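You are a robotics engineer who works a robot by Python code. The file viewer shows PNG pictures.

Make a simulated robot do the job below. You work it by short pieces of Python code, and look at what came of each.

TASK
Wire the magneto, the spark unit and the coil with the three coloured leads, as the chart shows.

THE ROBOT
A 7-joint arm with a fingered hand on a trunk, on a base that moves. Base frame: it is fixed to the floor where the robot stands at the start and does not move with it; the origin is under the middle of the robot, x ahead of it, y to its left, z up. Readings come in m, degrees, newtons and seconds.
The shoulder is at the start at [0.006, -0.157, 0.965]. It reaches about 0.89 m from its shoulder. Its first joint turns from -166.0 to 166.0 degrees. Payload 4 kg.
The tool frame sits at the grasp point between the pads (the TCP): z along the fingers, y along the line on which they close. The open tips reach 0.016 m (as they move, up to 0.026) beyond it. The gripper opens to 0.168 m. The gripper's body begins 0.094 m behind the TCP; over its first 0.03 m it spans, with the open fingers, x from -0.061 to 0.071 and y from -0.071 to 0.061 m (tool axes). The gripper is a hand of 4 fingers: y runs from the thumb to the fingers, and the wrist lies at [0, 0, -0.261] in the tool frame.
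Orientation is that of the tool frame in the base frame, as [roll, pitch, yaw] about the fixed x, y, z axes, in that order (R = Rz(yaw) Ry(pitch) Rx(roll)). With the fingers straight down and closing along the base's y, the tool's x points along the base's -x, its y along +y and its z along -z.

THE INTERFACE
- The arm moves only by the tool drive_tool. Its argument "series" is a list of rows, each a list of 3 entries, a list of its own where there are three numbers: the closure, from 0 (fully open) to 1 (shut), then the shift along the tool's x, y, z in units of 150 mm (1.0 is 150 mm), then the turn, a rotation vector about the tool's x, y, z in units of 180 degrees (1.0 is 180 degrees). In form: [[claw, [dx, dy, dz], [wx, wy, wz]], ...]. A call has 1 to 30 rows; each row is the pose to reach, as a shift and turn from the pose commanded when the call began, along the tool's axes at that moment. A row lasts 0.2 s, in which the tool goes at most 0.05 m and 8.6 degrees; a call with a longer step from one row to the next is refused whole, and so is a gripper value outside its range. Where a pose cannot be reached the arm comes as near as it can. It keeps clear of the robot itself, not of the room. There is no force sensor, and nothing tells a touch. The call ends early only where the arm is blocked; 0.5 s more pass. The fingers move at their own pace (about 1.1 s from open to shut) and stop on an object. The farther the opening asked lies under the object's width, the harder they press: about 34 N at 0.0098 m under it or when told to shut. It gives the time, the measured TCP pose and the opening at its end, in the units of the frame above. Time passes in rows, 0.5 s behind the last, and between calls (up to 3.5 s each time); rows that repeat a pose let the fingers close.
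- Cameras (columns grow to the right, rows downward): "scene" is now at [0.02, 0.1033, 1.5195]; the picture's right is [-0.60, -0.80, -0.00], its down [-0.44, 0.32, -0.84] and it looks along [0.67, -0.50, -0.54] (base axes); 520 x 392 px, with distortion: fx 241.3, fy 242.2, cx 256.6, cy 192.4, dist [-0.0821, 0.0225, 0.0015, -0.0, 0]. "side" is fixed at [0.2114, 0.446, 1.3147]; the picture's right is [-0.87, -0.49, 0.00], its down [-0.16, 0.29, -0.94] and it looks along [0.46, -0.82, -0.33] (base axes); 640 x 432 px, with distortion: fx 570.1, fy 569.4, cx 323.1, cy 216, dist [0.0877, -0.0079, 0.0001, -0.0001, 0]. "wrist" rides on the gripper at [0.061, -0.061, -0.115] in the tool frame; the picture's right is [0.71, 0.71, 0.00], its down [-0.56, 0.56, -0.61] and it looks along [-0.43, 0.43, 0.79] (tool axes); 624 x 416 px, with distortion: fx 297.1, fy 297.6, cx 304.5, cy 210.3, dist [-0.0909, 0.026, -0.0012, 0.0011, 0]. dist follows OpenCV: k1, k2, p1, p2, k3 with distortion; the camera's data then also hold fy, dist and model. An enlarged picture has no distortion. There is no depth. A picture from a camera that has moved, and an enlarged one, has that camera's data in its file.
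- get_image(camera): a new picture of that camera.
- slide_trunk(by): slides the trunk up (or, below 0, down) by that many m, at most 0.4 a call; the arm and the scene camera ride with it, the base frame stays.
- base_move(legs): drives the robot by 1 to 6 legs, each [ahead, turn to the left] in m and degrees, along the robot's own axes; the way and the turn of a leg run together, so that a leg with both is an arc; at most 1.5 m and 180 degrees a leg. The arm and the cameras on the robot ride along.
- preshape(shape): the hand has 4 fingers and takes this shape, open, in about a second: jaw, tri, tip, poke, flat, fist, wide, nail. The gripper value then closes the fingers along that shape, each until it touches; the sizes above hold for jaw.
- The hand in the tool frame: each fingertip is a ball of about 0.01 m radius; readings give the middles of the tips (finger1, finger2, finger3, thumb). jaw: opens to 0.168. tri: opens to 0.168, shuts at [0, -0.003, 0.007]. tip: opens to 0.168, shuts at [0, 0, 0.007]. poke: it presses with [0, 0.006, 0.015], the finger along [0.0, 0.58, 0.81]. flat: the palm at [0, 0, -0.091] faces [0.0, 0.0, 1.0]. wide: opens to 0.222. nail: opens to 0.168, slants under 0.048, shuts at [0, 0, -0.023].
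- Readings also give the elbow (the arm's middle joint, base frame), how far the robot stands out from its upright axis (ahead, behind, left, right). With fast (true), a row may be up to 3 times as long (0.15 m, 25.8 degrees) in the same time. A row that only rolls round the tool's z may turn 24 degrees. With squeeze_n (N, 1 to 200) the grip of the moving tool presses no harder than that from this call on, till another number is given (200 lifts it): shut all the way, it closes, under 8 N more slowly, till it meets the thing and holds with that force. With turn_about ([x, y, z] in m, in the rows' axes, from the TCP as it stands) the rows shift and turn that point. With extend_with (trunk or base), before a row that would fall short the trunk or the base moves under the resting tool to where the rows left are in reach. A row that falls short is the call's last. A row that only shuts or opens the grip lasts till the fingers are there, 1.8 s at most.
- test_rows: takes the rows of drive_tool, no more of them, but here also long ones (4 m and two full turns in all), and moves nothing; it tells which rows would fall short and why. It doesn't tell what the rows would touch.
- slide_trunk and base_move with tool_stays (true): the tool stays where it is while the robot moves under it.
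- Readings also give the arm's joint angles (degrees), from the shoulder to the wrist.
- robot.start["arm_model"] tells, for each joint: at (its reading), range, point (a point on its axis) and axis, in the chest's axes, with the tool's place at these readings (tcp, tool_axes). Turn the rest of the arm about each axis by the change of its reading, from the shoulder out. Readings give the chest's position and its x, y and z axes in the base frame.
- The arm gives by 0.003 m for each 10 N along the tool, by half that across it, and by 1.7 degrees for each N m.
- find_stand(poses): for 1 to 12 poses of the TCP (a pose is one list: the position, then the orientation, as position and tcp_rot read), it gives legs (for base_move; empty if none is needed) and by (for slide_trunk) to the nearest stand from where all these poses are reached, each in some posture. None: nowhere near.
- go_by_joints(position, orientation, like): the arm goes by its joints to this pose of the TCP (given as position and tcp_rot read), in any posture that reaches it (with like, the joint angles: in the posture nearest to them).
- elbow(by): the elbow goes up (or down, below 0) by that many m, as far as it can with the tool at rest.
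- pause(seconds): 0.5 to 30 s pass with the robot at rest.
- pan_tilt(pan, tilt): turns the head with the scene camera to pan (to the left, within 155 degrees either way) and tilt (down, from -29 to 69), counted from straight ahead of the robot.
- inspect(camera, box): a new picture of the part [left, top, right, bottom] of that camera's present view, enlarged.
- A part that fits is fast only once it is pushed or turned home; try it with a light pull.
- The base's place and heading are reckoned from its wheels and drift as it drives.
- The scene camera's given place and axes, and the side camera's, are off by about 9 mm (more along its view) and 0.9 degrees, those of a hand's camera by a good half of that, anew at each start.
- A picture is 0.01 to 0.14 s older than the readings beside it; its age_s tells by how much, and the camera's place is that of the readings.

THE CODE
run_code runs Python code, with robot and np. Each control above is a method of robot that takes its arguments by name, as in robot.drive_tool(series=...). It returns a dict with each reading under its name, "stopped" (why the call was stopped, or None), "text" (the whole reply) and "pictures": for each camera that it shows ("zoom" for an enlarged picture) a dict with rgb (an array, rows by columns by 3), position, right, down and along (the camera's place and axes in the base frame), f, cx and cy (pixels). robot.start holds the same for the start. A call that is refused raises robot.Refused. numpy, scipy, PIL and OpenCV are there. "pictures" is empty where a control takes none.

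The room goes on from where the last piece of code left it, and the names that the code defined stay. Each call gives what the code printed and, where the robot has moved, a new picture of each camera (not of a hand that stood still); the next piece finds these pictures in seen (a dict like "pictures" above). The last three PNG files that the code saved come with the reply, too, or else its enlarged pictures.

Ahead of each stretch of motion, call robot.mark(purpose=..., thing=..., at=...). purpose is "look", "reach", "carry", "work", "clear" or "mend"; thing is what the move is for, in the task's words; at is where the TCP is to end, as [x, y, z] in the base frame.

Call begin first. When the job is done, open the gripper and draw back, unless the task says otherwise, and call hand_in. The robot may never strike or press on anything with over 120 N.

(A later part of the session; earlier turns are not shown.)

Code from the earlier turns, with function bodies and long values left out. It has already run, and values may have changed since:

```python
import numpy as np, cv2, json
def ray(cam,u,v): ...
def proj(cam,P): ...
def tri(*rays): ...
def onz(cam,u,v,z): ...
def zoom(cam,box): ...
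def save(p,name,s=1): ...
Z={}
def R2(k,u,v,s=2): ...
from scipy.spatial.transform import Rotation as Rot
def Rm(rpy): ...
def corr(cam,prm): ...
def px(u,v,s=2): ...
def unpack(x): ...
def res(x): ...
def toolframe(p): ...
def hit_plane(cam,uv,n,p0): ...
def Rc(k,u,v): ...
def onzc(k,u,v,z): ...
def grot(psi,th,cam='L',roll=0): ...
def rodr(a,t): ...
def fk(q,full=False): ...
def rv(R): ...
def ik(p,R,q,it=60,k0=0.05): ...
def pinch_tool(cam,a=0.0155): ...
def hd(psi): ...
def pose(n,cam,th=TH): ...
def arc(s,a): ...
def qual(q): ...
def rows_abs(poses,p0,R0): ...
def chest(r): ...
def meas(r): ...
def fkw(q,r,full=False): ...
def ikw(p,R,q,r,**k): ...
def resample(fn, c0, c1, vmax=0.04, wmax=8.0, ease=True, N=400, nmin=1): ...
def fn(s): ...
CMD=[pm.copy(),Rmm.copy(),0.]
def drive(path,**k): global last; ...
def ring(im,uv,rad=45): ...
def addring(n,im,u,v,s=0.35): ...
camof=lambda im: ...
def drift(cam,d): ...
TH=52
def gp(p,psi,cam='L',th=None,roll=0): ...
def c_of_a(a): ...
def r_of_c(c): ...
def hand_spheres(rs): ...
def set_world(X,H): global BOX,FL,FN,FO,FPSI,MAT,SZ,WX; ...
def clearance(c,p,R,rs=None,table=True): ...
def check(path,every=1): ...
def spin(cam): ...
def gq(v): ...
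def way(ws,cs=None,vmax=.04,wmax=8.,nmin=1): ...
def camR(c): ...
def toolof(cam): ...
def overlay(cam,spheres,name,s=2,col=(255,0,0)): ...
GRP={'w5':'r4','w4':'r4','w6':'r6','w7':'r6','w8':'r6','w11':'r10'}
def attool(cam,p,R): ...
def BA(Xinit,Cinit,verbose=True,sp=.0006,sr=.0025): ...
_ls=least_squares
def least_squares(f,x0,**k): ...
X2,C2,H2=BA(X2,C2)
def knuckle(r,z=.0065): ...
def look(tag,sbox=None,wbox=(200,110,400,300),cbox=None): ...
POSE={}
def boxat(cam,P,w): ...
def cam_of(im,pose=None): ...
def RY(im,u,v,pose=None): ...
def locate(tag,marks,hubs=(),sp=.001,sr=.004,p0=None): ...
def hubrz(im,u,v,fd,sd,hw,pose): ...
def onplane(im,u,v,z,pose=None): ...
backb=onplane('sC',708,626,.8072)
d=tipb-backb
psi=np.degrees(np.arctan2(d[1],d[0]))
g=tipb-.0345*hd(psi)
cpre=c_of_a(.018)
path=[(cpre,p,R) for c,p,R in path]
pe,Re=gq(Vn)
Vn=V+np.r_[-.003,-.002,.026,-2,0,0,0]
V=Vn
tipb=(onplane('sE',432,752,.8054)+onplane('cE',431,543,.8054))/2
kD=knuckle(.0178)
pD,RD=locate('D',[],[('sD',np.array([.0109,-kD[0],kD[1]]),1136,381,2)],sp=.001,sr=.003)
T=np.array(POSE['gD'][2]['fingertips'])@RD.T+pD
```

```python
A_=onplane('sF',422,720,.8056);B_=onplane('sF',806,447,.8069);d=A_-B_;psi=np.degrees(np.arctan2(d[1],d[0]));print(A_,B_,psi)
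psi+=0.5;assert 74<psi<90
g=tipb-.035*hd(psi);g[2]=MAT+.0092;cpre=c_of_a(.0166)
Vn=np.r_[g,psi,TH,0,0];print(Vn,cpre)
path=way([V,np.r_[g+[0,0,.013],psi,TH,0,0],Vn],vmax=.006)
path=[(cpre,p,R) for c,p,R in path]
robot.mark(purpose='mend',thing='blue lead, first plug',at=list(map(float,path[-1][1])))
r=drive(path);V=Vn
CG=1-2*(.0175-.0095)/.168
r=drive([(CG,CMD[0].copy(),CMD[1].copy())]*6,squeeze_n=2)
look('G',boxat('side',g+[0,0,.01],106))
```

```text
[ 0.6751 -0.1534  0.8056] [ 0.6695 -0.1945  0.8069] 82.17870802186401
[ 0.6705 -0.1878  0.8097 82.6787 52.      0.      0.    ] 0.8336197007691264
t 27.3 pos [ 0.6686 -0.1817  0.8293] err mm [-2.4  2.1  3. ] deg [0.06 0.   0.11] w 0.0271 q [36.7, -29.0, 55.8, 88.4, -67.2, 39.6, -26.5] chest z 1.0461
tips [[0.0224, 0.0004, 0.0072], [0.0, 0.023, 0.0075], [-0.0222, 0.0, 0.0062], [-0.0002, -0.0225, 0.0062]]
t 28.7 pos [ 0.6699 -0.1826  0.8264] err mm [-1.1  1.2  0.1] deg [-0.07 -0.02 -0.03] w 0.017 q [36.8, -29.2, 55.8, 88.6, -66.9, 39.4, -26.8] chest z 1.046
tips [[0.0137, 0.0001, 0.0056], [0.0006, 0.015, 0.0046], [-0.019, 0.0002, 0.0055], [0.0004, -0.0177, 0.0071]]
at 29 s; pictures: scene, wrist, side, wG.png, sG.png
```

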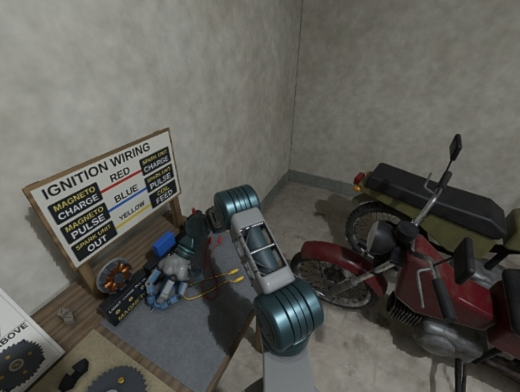

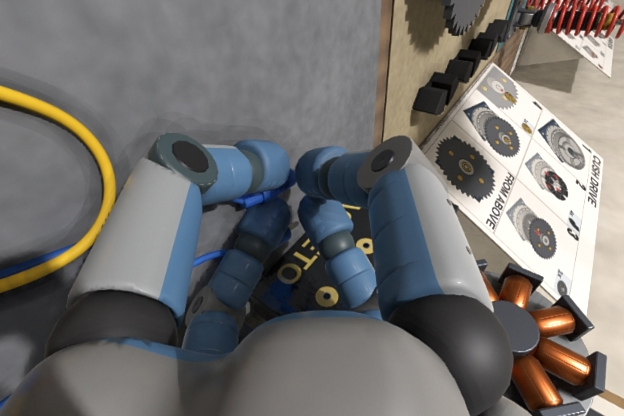

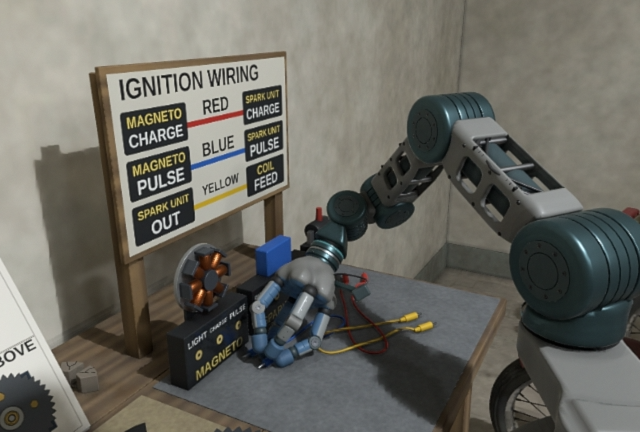

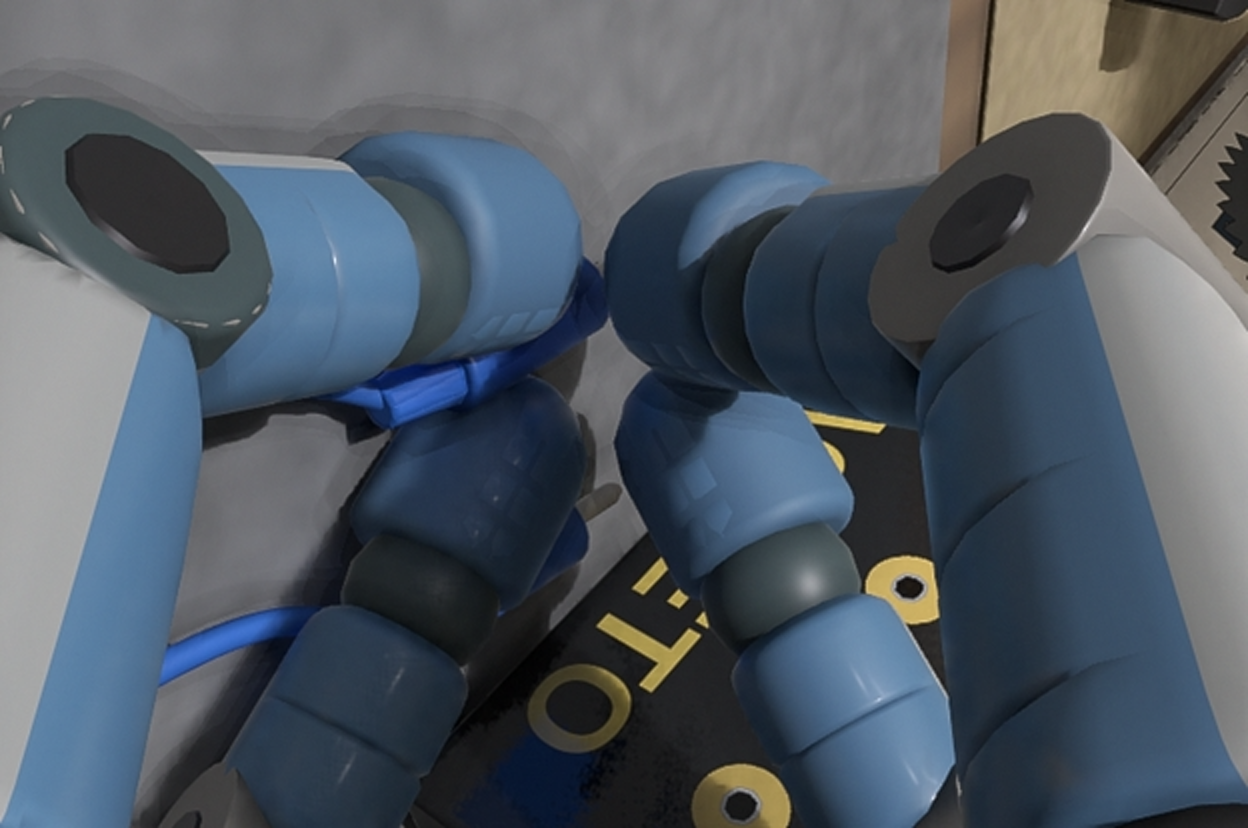

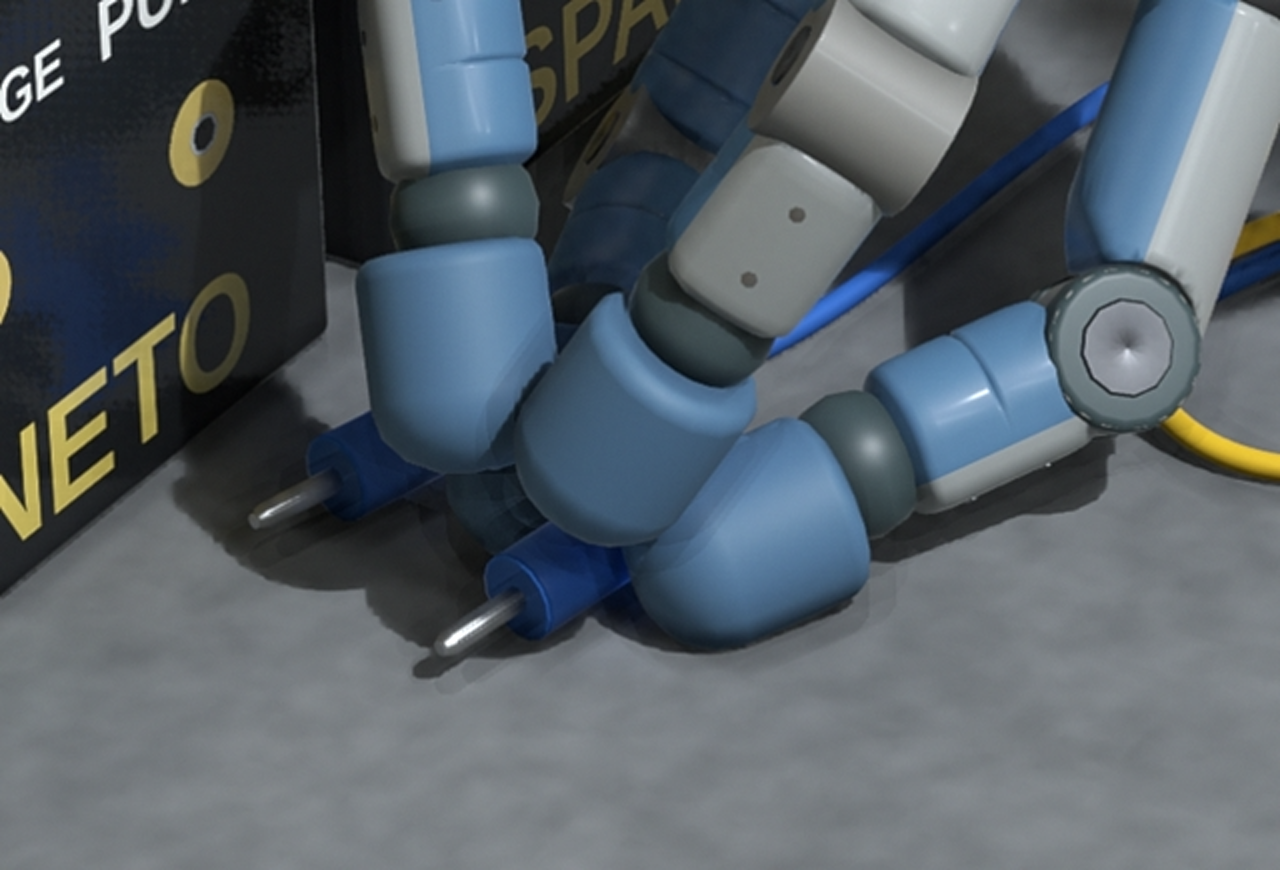

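```python
robot.mark(purpose='carry',thing='blue lead, first plug',at=[0.715,-0.256,0.867])
Vn=V+np.r_[0,0,.012,0,0,0,0]
r=drive(way([V,Vn],vmax=.006));V=Vn
look('H',boxat('side',V[:3],106))
```

```text
t 29.8 pos [ 0.6693 -0.1823  0.8375] err mm [-1.7  1.5 -0.8] deg [-0.07 -0.02  0.07] w 0.017 q [36.7, -28.9, 54.1, 89.0, -67.9, 40.0, -25.4] chest z 1.046
tips [[0.0137, 0.0001, 0.0056], [0.0006, 0.015, 0.0046], [-0.019, 0.0002, 0.0055], [0.0004, -0.0177, 0.0071]]
at 30 s; pictures: scene, wrist, side, wH.png, sH.png
```

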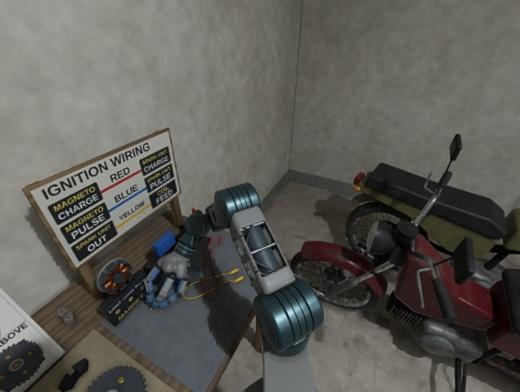

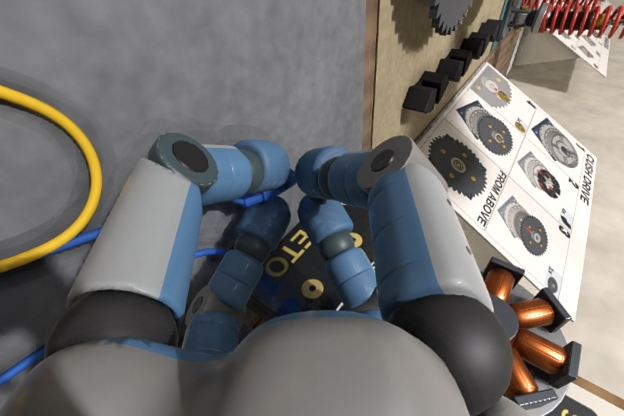

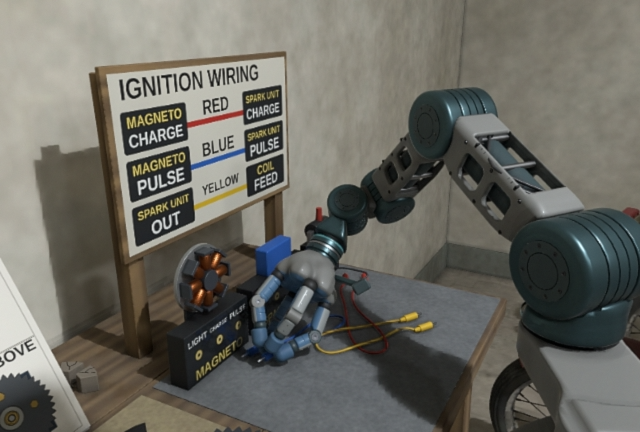

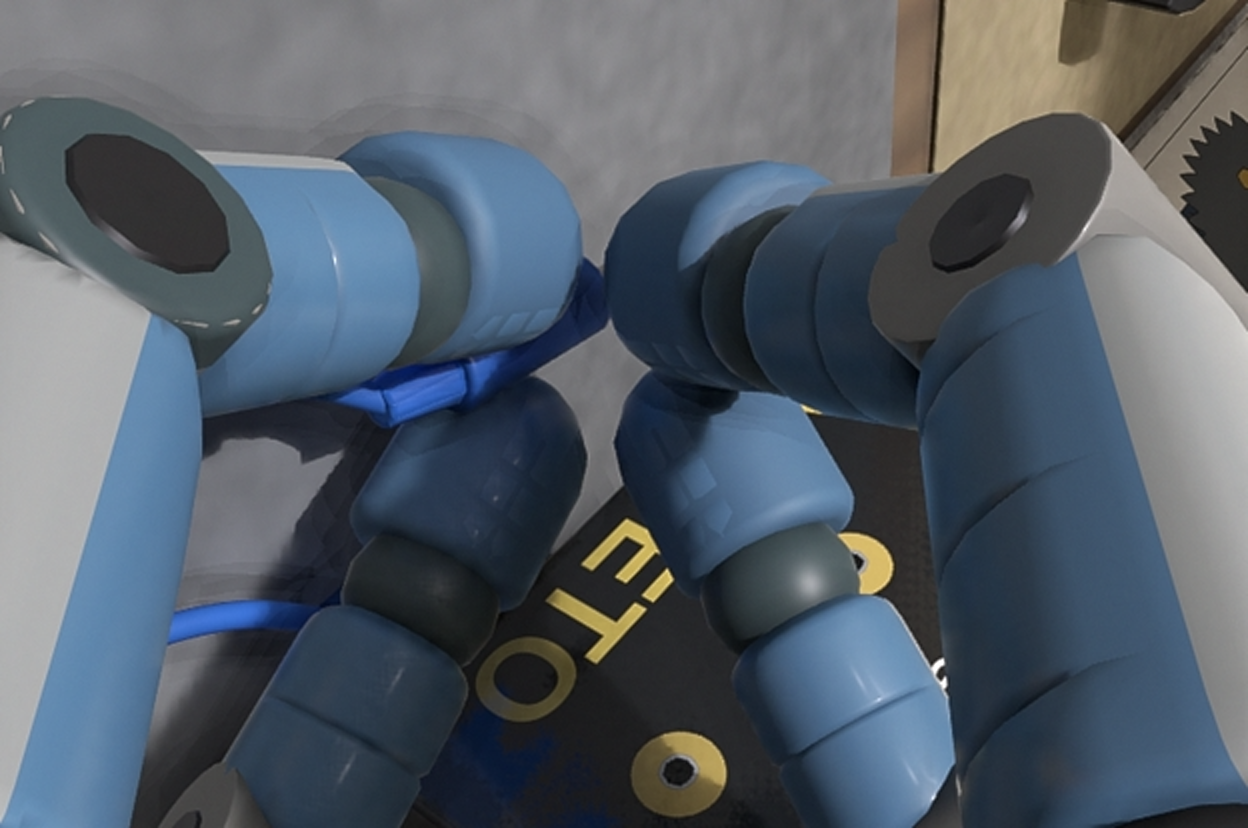

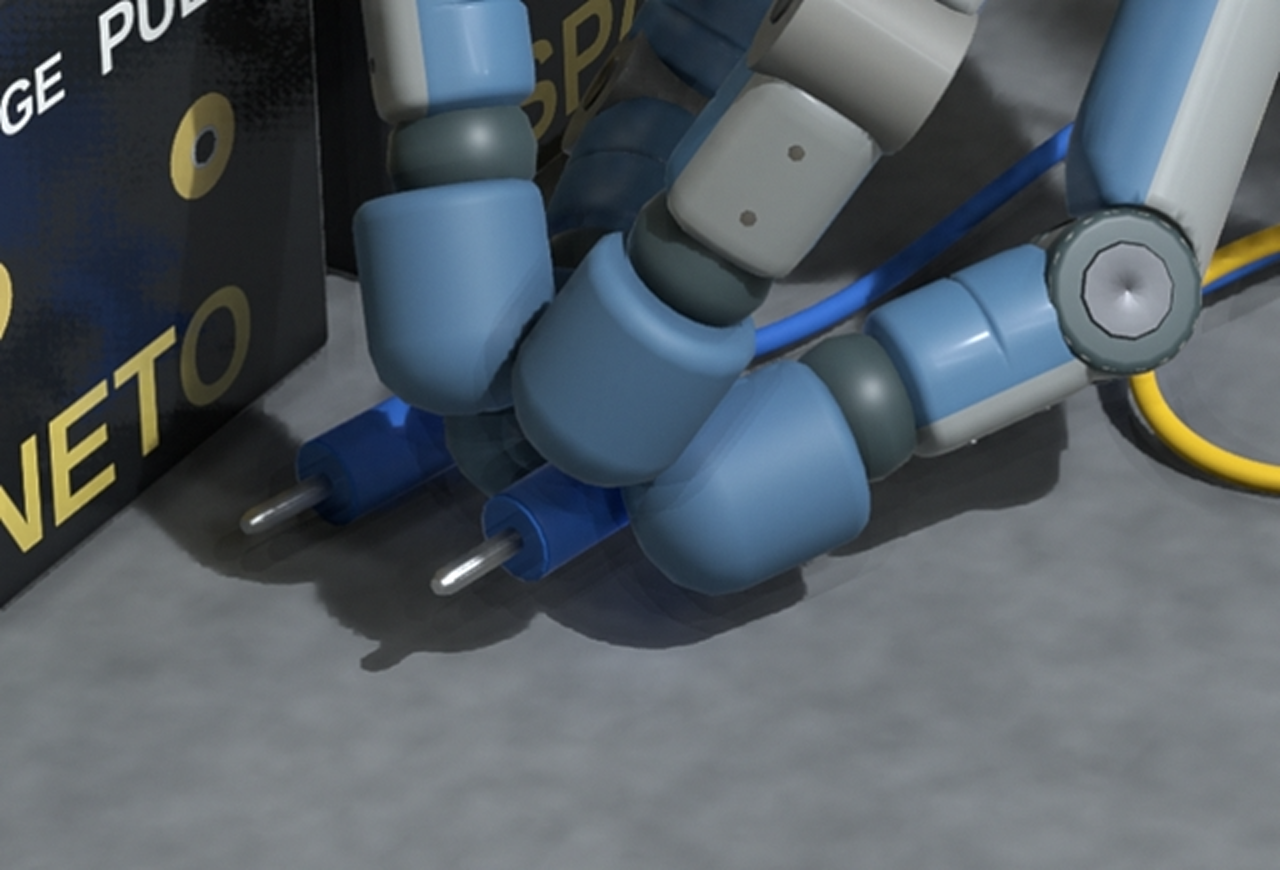

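```python
def tipbox(cam,P,w): return boxat(cam,P,w)
tp=V[:3]+.03*hd(V[3])-[0,0,.004]
Z['sH2']=zoom('side',boxat('side',tp,45));save(Z['sH2'],'sH2.png',2)
Z['wH2']=zoom('wrist',[225,155,315,215]);save(Z['wH2'],'wH2.png',2);GRP['wH2']='gH'
Z['cH']=zoom('scene',boxat('scene',V[:3],70));save(Z['cH'],'cH.png',2)
print(np.abs(Z['wH']['rgb'][150:215,150:310].astype(int)-Z['wG']['rgb'][150:215,150:310]).mean())
```

```text
9.440544871794872
at 30 s; pictures: sH2.png, wH2.png, cH.png
```

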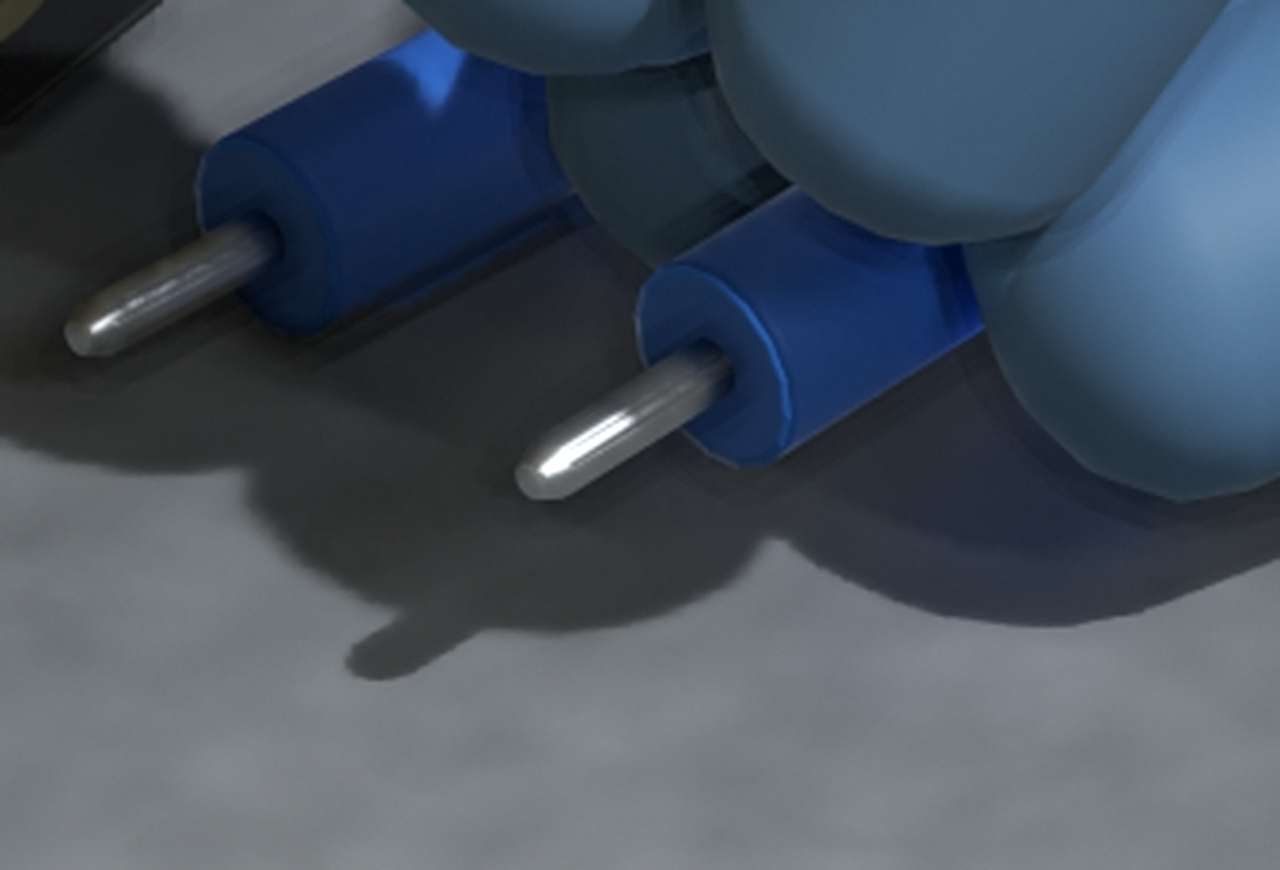

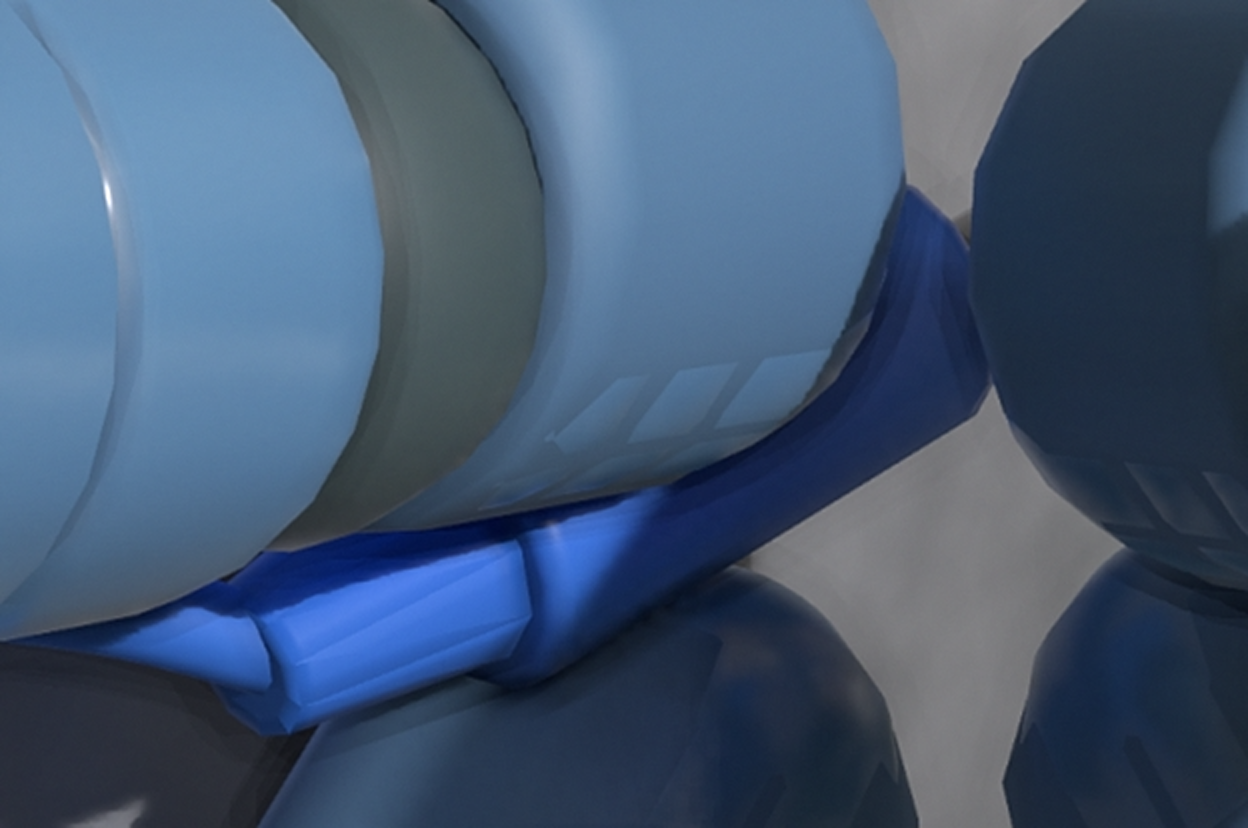

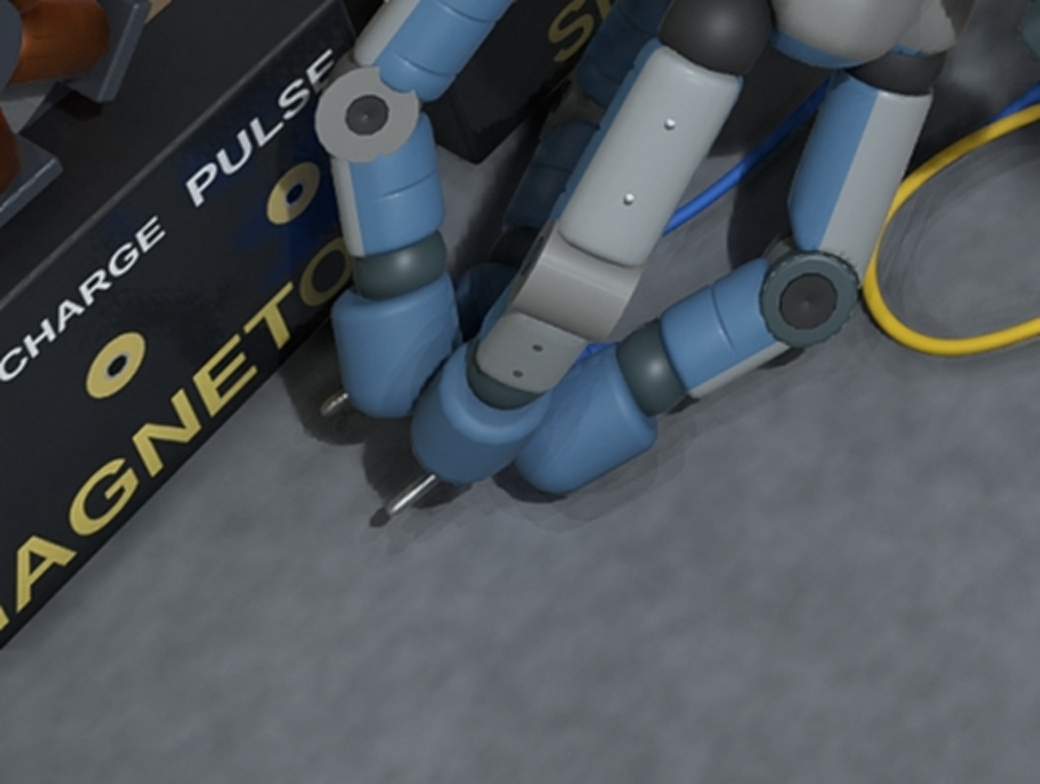

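```python
DIM=np.array([.013,.050])
def gframe(cam='L',th=None):
    # plug-aligned axes (forward, left, up) in the tool frame
    return grot(0,TH if th is None else th,cam).T
def fitplug(ob,cam='L',th=None,prior=(.035,0,-.0035),ps=(.004,.002,.003),dimfree=False,sp=.0008,sr=.003,verbose=True):
    # ob: (group, image, kind, u, v, sigma_mm[, point]); kinds: tip, front, back, edge, pin, hub, mark
    G=gframe(cam,th);o0=pinch_tool(cam);groups=sorted({o[0] for o in ob})
    hubs=sorted({o[2] for o in ob if o[2].startswith('hub')});n1=7+6*len(groups)
    def un(x):
        t=o0+G@x[:3];d=G@np.array([np.cos(x[3])*np.cos(x[4]),np.sin(x[3])*np.cos(x[4]),np.sin(x[4])])
        T={g:(POSE[g][0]+x[7+6*i:10+6*i],Rot.from_rotvec(x[10+6*i:13+6*i]).as_matrix()@POSE[g][1]) for i,g in enumerate(groups)}
        return t,d,T
    def f(x):
        t,d,T=un(x);r=[]
        for o in ob:
            g,im,k,u,v,s=o[:6];p,R=T[g];oo,dd=RY(im,u,v,(p,R));tw=R@t+p;dw=R@d;s=s*1e-3
            if k in('edge','pin'):
                n=np.cross(dd,dw);r.append((abs((tw-oo)@n)/np.linalg.norm(n)-(.006 if k=='edge' else .0018))/s);continue
            if k=='mark': P=o[6]
            elif k.startswith('hub'): j=n1+3*hubs.index(k);P=R@x[j:j+3]+p
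            else: P=tw-dw*{'tip':0,'front':x[5],'back':x[6]}[k]
            e1=np.cross(dd,[0,0,1.]);e1/=np.linalg.norm(e1);e2=np.cross(dd,e1);r+=[(P-oo)@e1/s,(P-oo)@e2/s]
        n=len(r)
        r+=list((x[:3]-prior)/ps)+list(x[3:5]/.15)+list((x[5:7]-DIM)/(.002 if dimfree else .0003))+list(x[7:n1]/np.tile([sp]*3+[sr]*3,len(groups)))
        for i,k in enumerate(hubs):
            fd,sd,hw={'hubT':((0,-1),(1,0),.0109),'hub1':((1,0),(0,-1),.0104),'hub2':((0,1),(1,0),.0104)}[k[:4]];h=x[n1+3*i:n1+3*i+3]
            r+=[(h[:2]@np.array(sd)-hw)/.0002,(np.hypot(h[:2]@np.array(fd)-.0437,h[2]+.0968)-.0581)/.0002,(h[:2]@np.array(fd)-.054)/.01]
        return np.array(r)
    x0=np.r_[prior,0,0,DIM,np.zeros(6*len(groups)),np.ravel([{'hubT':(.0109,-.054,-.04),'hub1':(.054,-.0104,-.04),'hub2':(.0104,.054,-.04)}[k[:4]] for k in hubs])]
    s=_ls(f,x0,x_scale=.01,method='lm');x=s.x;sd=np.sqrt(np.diag(np.linalg.inv(s.jac.T@s.jac)));t,d,T=un(x)
    if verbose:
        print('tip fwd/left/up mm',np.round(x[:3]*1e3,2),'+-',np.round(sd[:3]*1e3,2),'yaw,pitch',np.round(np.degrees(x[3:5]),1),'+-',np.round(np.degrees(sd[3:5]),1),'dims',np.round(x[5:7]*1e3,1))
        for i,g in enumerate(groups): print(g,'dev',np.round(x[7+6*i:10+6*i]*1e3,2),np.round(np.degrees(x[10+6*i:13+6*i]),2),'tip',T[g][1]@t+T[g][0],'dir',T[g][1]@d)
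        print('res',np.round(s.fun,1)[:sum(1 if o[2] in('edge','pin') else 2 for o in ob)])
    return t,d,T,x
obH=[('gH','sH2','tip',532,481,.2),('gH','sH2','front',714.5,365,.15),('gH','sH2','edge',690,256,.12),('gH','sH2','edge',795,186,.12),('gH','sH2','edge',790,455,.12),('gH','sH2','edge',983,331,.12),
     ('gH','cH','tip',388,515,.6),('gH','wH2','back',255,672,.4),('gH','wH2','edge',570,667,.12),('gH','wH2','edge',740,560,.12),('gH','wH2','edge',972,418,.12),
     ('gH','wH','hubT',148,203,.2),('gH','sH','hubT',1128,290,.25),('gH','cH','hubT',808,298,.4),('gH','wH','mark',679,773,.25,X2['M_pulse'])]
t_,d_,T_,x_=fitplug(obH,dimfree=True)
```

```text
tip fwd/left/up mm [36.29 -2.11 -3.22] +- [0.67 0.66 0.68] yaw,pitch [-0.4  1.4] +- [2.2 2.2] dims [14.3 48.7]
gH dev [-0.1  -0.02 -1.09] [-0.03 -0.07  0.03] tip [ 0.6771 -0.1521  0.8174] dir [0.1342 0.9906 0.0247]
res [ 0.2  0.3  0.4  0.9 -1.5  0.5  0.7  0.2 -0.2 -0.3  0.1  0.2  0.2 -0.   0.9  0.1 -0.5  0.6 -0.3 -0.   0.7  0.6 -1.1]
at 30 s; pictures: none, as the robot has not moved
```

```python
def v_for_tip(Ptip,t,d,spin=0.,th=None,adj=True):
    # hand waypoint that puts the pin tip at Ptip with the pin along the socket axis (small heading / tilt changes)
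    th=TH if th is None else th
    def f(x):
        p,R=gq(np.r_[x[:3],x[3],x[4],spin,0]);return np.r_[(R@t+p-Ptip)*100,(R@d-FN)[1:] if adj else [x[3]-FPSI,x[4]-th]]
    s=_ls(f,np.r_[Ptip-.035*FN,FPSI,th]);return np.r_[s.x,spin,0]
Vn=v_for_tip(X2['S_pulse']-.009*FN,t_,d_,adj=False);print(Vn,FPSI)
path=way([V,np.r_[.668,-.205,.848,62,TH,0,0],np.r_[.675,-.243,.852,20,TH,0,0],Vn],vmax=.02,wmax=7.5);check(path,2)
robot.mark(purpose='carry',thing='blue lead, first plug to spark unit PULSE',at=list(map(float,path[-1][1])))
r=drive(path);V=Vn
look('I',boxat('side',X2['S_pulse']-.02*FN,106),cbox=boxat('scene',V[:3],70))
```

```text
[ 0.6959 -0.2545  0.8487  1.2633 52.      0.      0.    ] 1.2632902190421011
0 0.9 [ 0.67  -0.187  0.845] ((np.float64(22.5), 'mag', 'kn1'), (np.float64(20.4), 'tip2'))
2 0.9 [ 0.67  -0.2    0.864] ((np.float64(36.5), 'mag', 'dist1'), (np.float64(39.6), 'tip2'))
4 0.9 [ 0.671 -0.214  0.867] ((np.float64(38.9), 'spark', 'dist1'), (np.float64(42.5), 'tip2'))
6 0.9 [ 0.674 -0.229  0.868] ((np.float64(38.6), 'spark', 'dist1'), (np.float64(44.0), 'tip2'))
8 0.9 [ 0.679 -0.242  0.869] ((np.float64(36.2), 'spark', 'tip1'), (np.float64(44.4), 'tip2'))
10 0.9 [ 0.695 -0.252  0.866] ((np.float64(23.2), 'spark', 'tip1'), (np.float64(42.1), 'tip2'))
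11 0.9 [ 0.7   -0.254  0.865] ((np.float64(18.7), 'spark', 'tip1'), (np.float64(41.1), 'tip2'))
every row is in reach
t 32.7 pos [ 0.6995 -0.2524  0.8663] err mm [-0.4  2.   1.1] deg [ 0.39  0.01 -0.01] w 0.0169 q [39.5, -53.6, 17.9, 143.9, -11.8, -32.6, 31.1] chest z 1.0469
tips [[0.0137, 0.0001, 0.0056], [0.0003, 0.014, 0.0049], [-0.019, 0.0002, 0.0055], [0.0004, -0.0177, 0.0071]]
at 33 s; pictures: scene, wrist, side, wI.png, sI.png, cI.png
```

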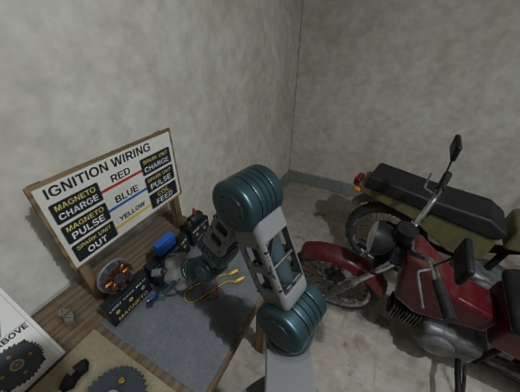

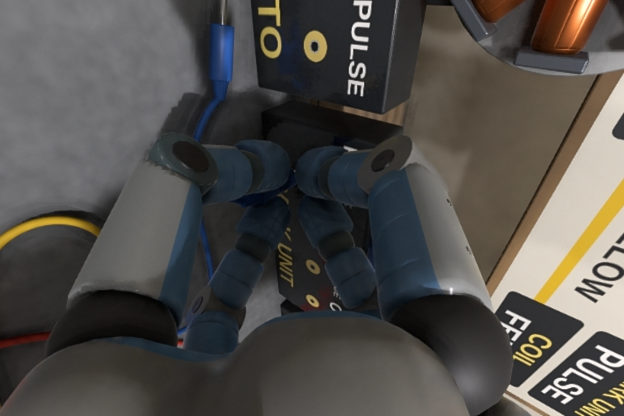

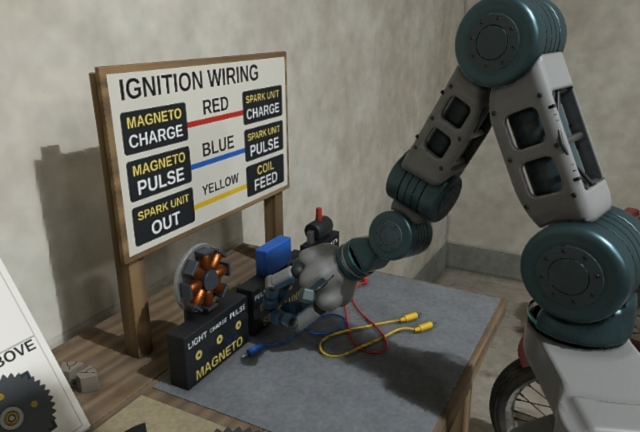

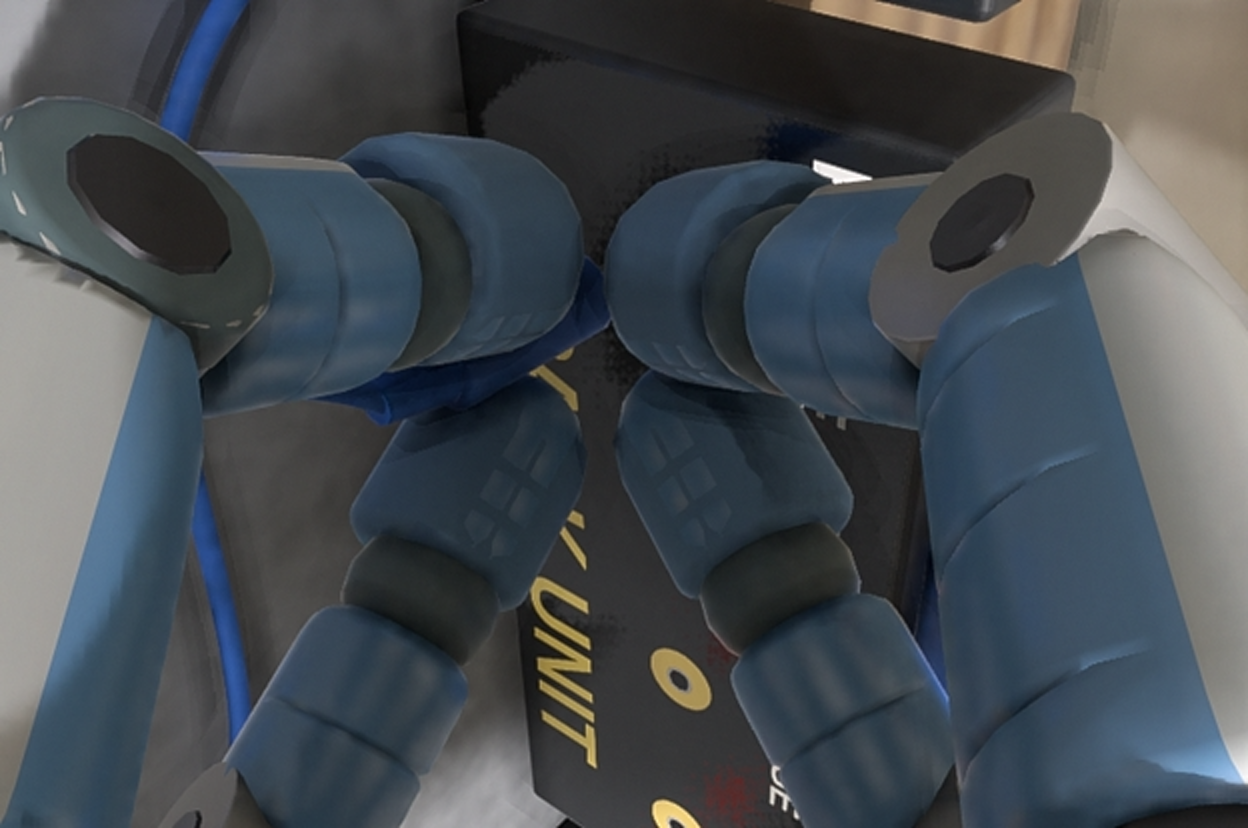

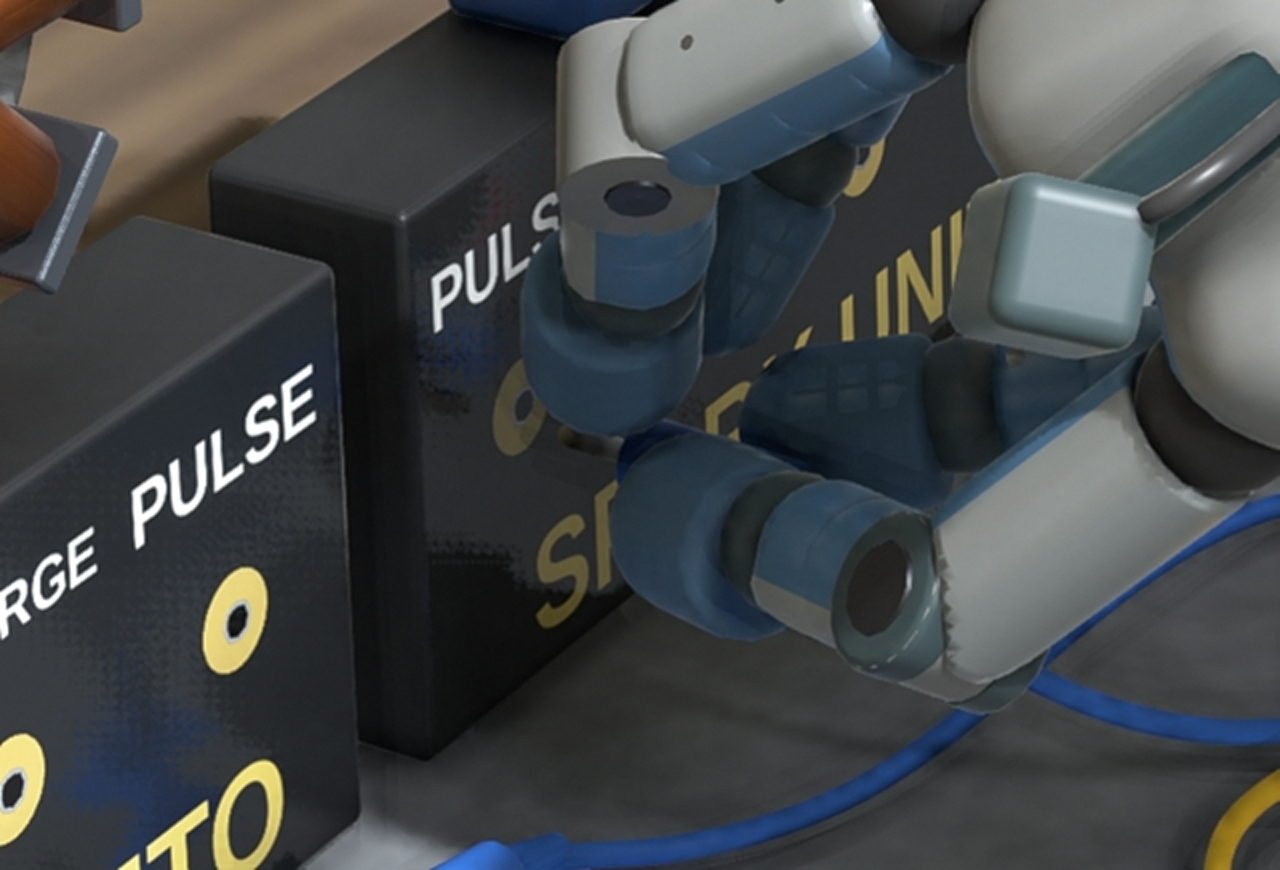

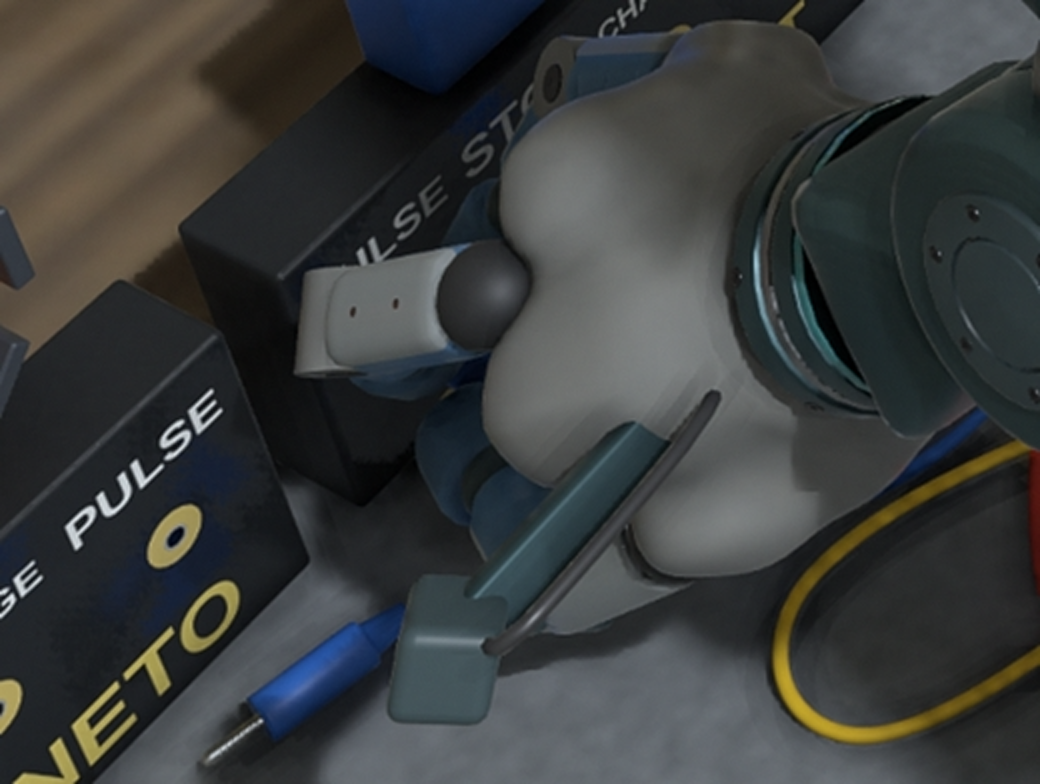

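```python
def bright(im,g=0.55):
    a=im['rgb'].astype(float);a=(a/np.percentile(a,99.5)).clip(0,1)**g
    return (a*255).astype(np.uint8)
def avgzoom(cam,box,n=3):
    L=[zoom(cam,box) for _ in range(n)];c=dict(L[0]);c['rgb']=np.mean([l['rgb'] for l in L],0).round().astype(np.uint8);return c
def snap(name,cam,box,grp=None,b=True,n=3):
    Z[name]=avgzoom(cam,box,n)
    if grp: GRP[name]=grp
    save(bright(Z[name]) if b else Z[name],name+'.png',2)
snap('sI2','side',boxat('side',X2['S_pulse']-.012*FN,32))
snap('wI2','wrist',[195,0,435,100],'gI')
snap('wI3','wrist',[225,155,315,215],'gI')
Z['wI4']=zoom('wrist',[270,240,370,315]);GRP['wI4']='gI'
```

```text
at 33 s; pictures: sI2.png, wI2.png, wI3.png
```

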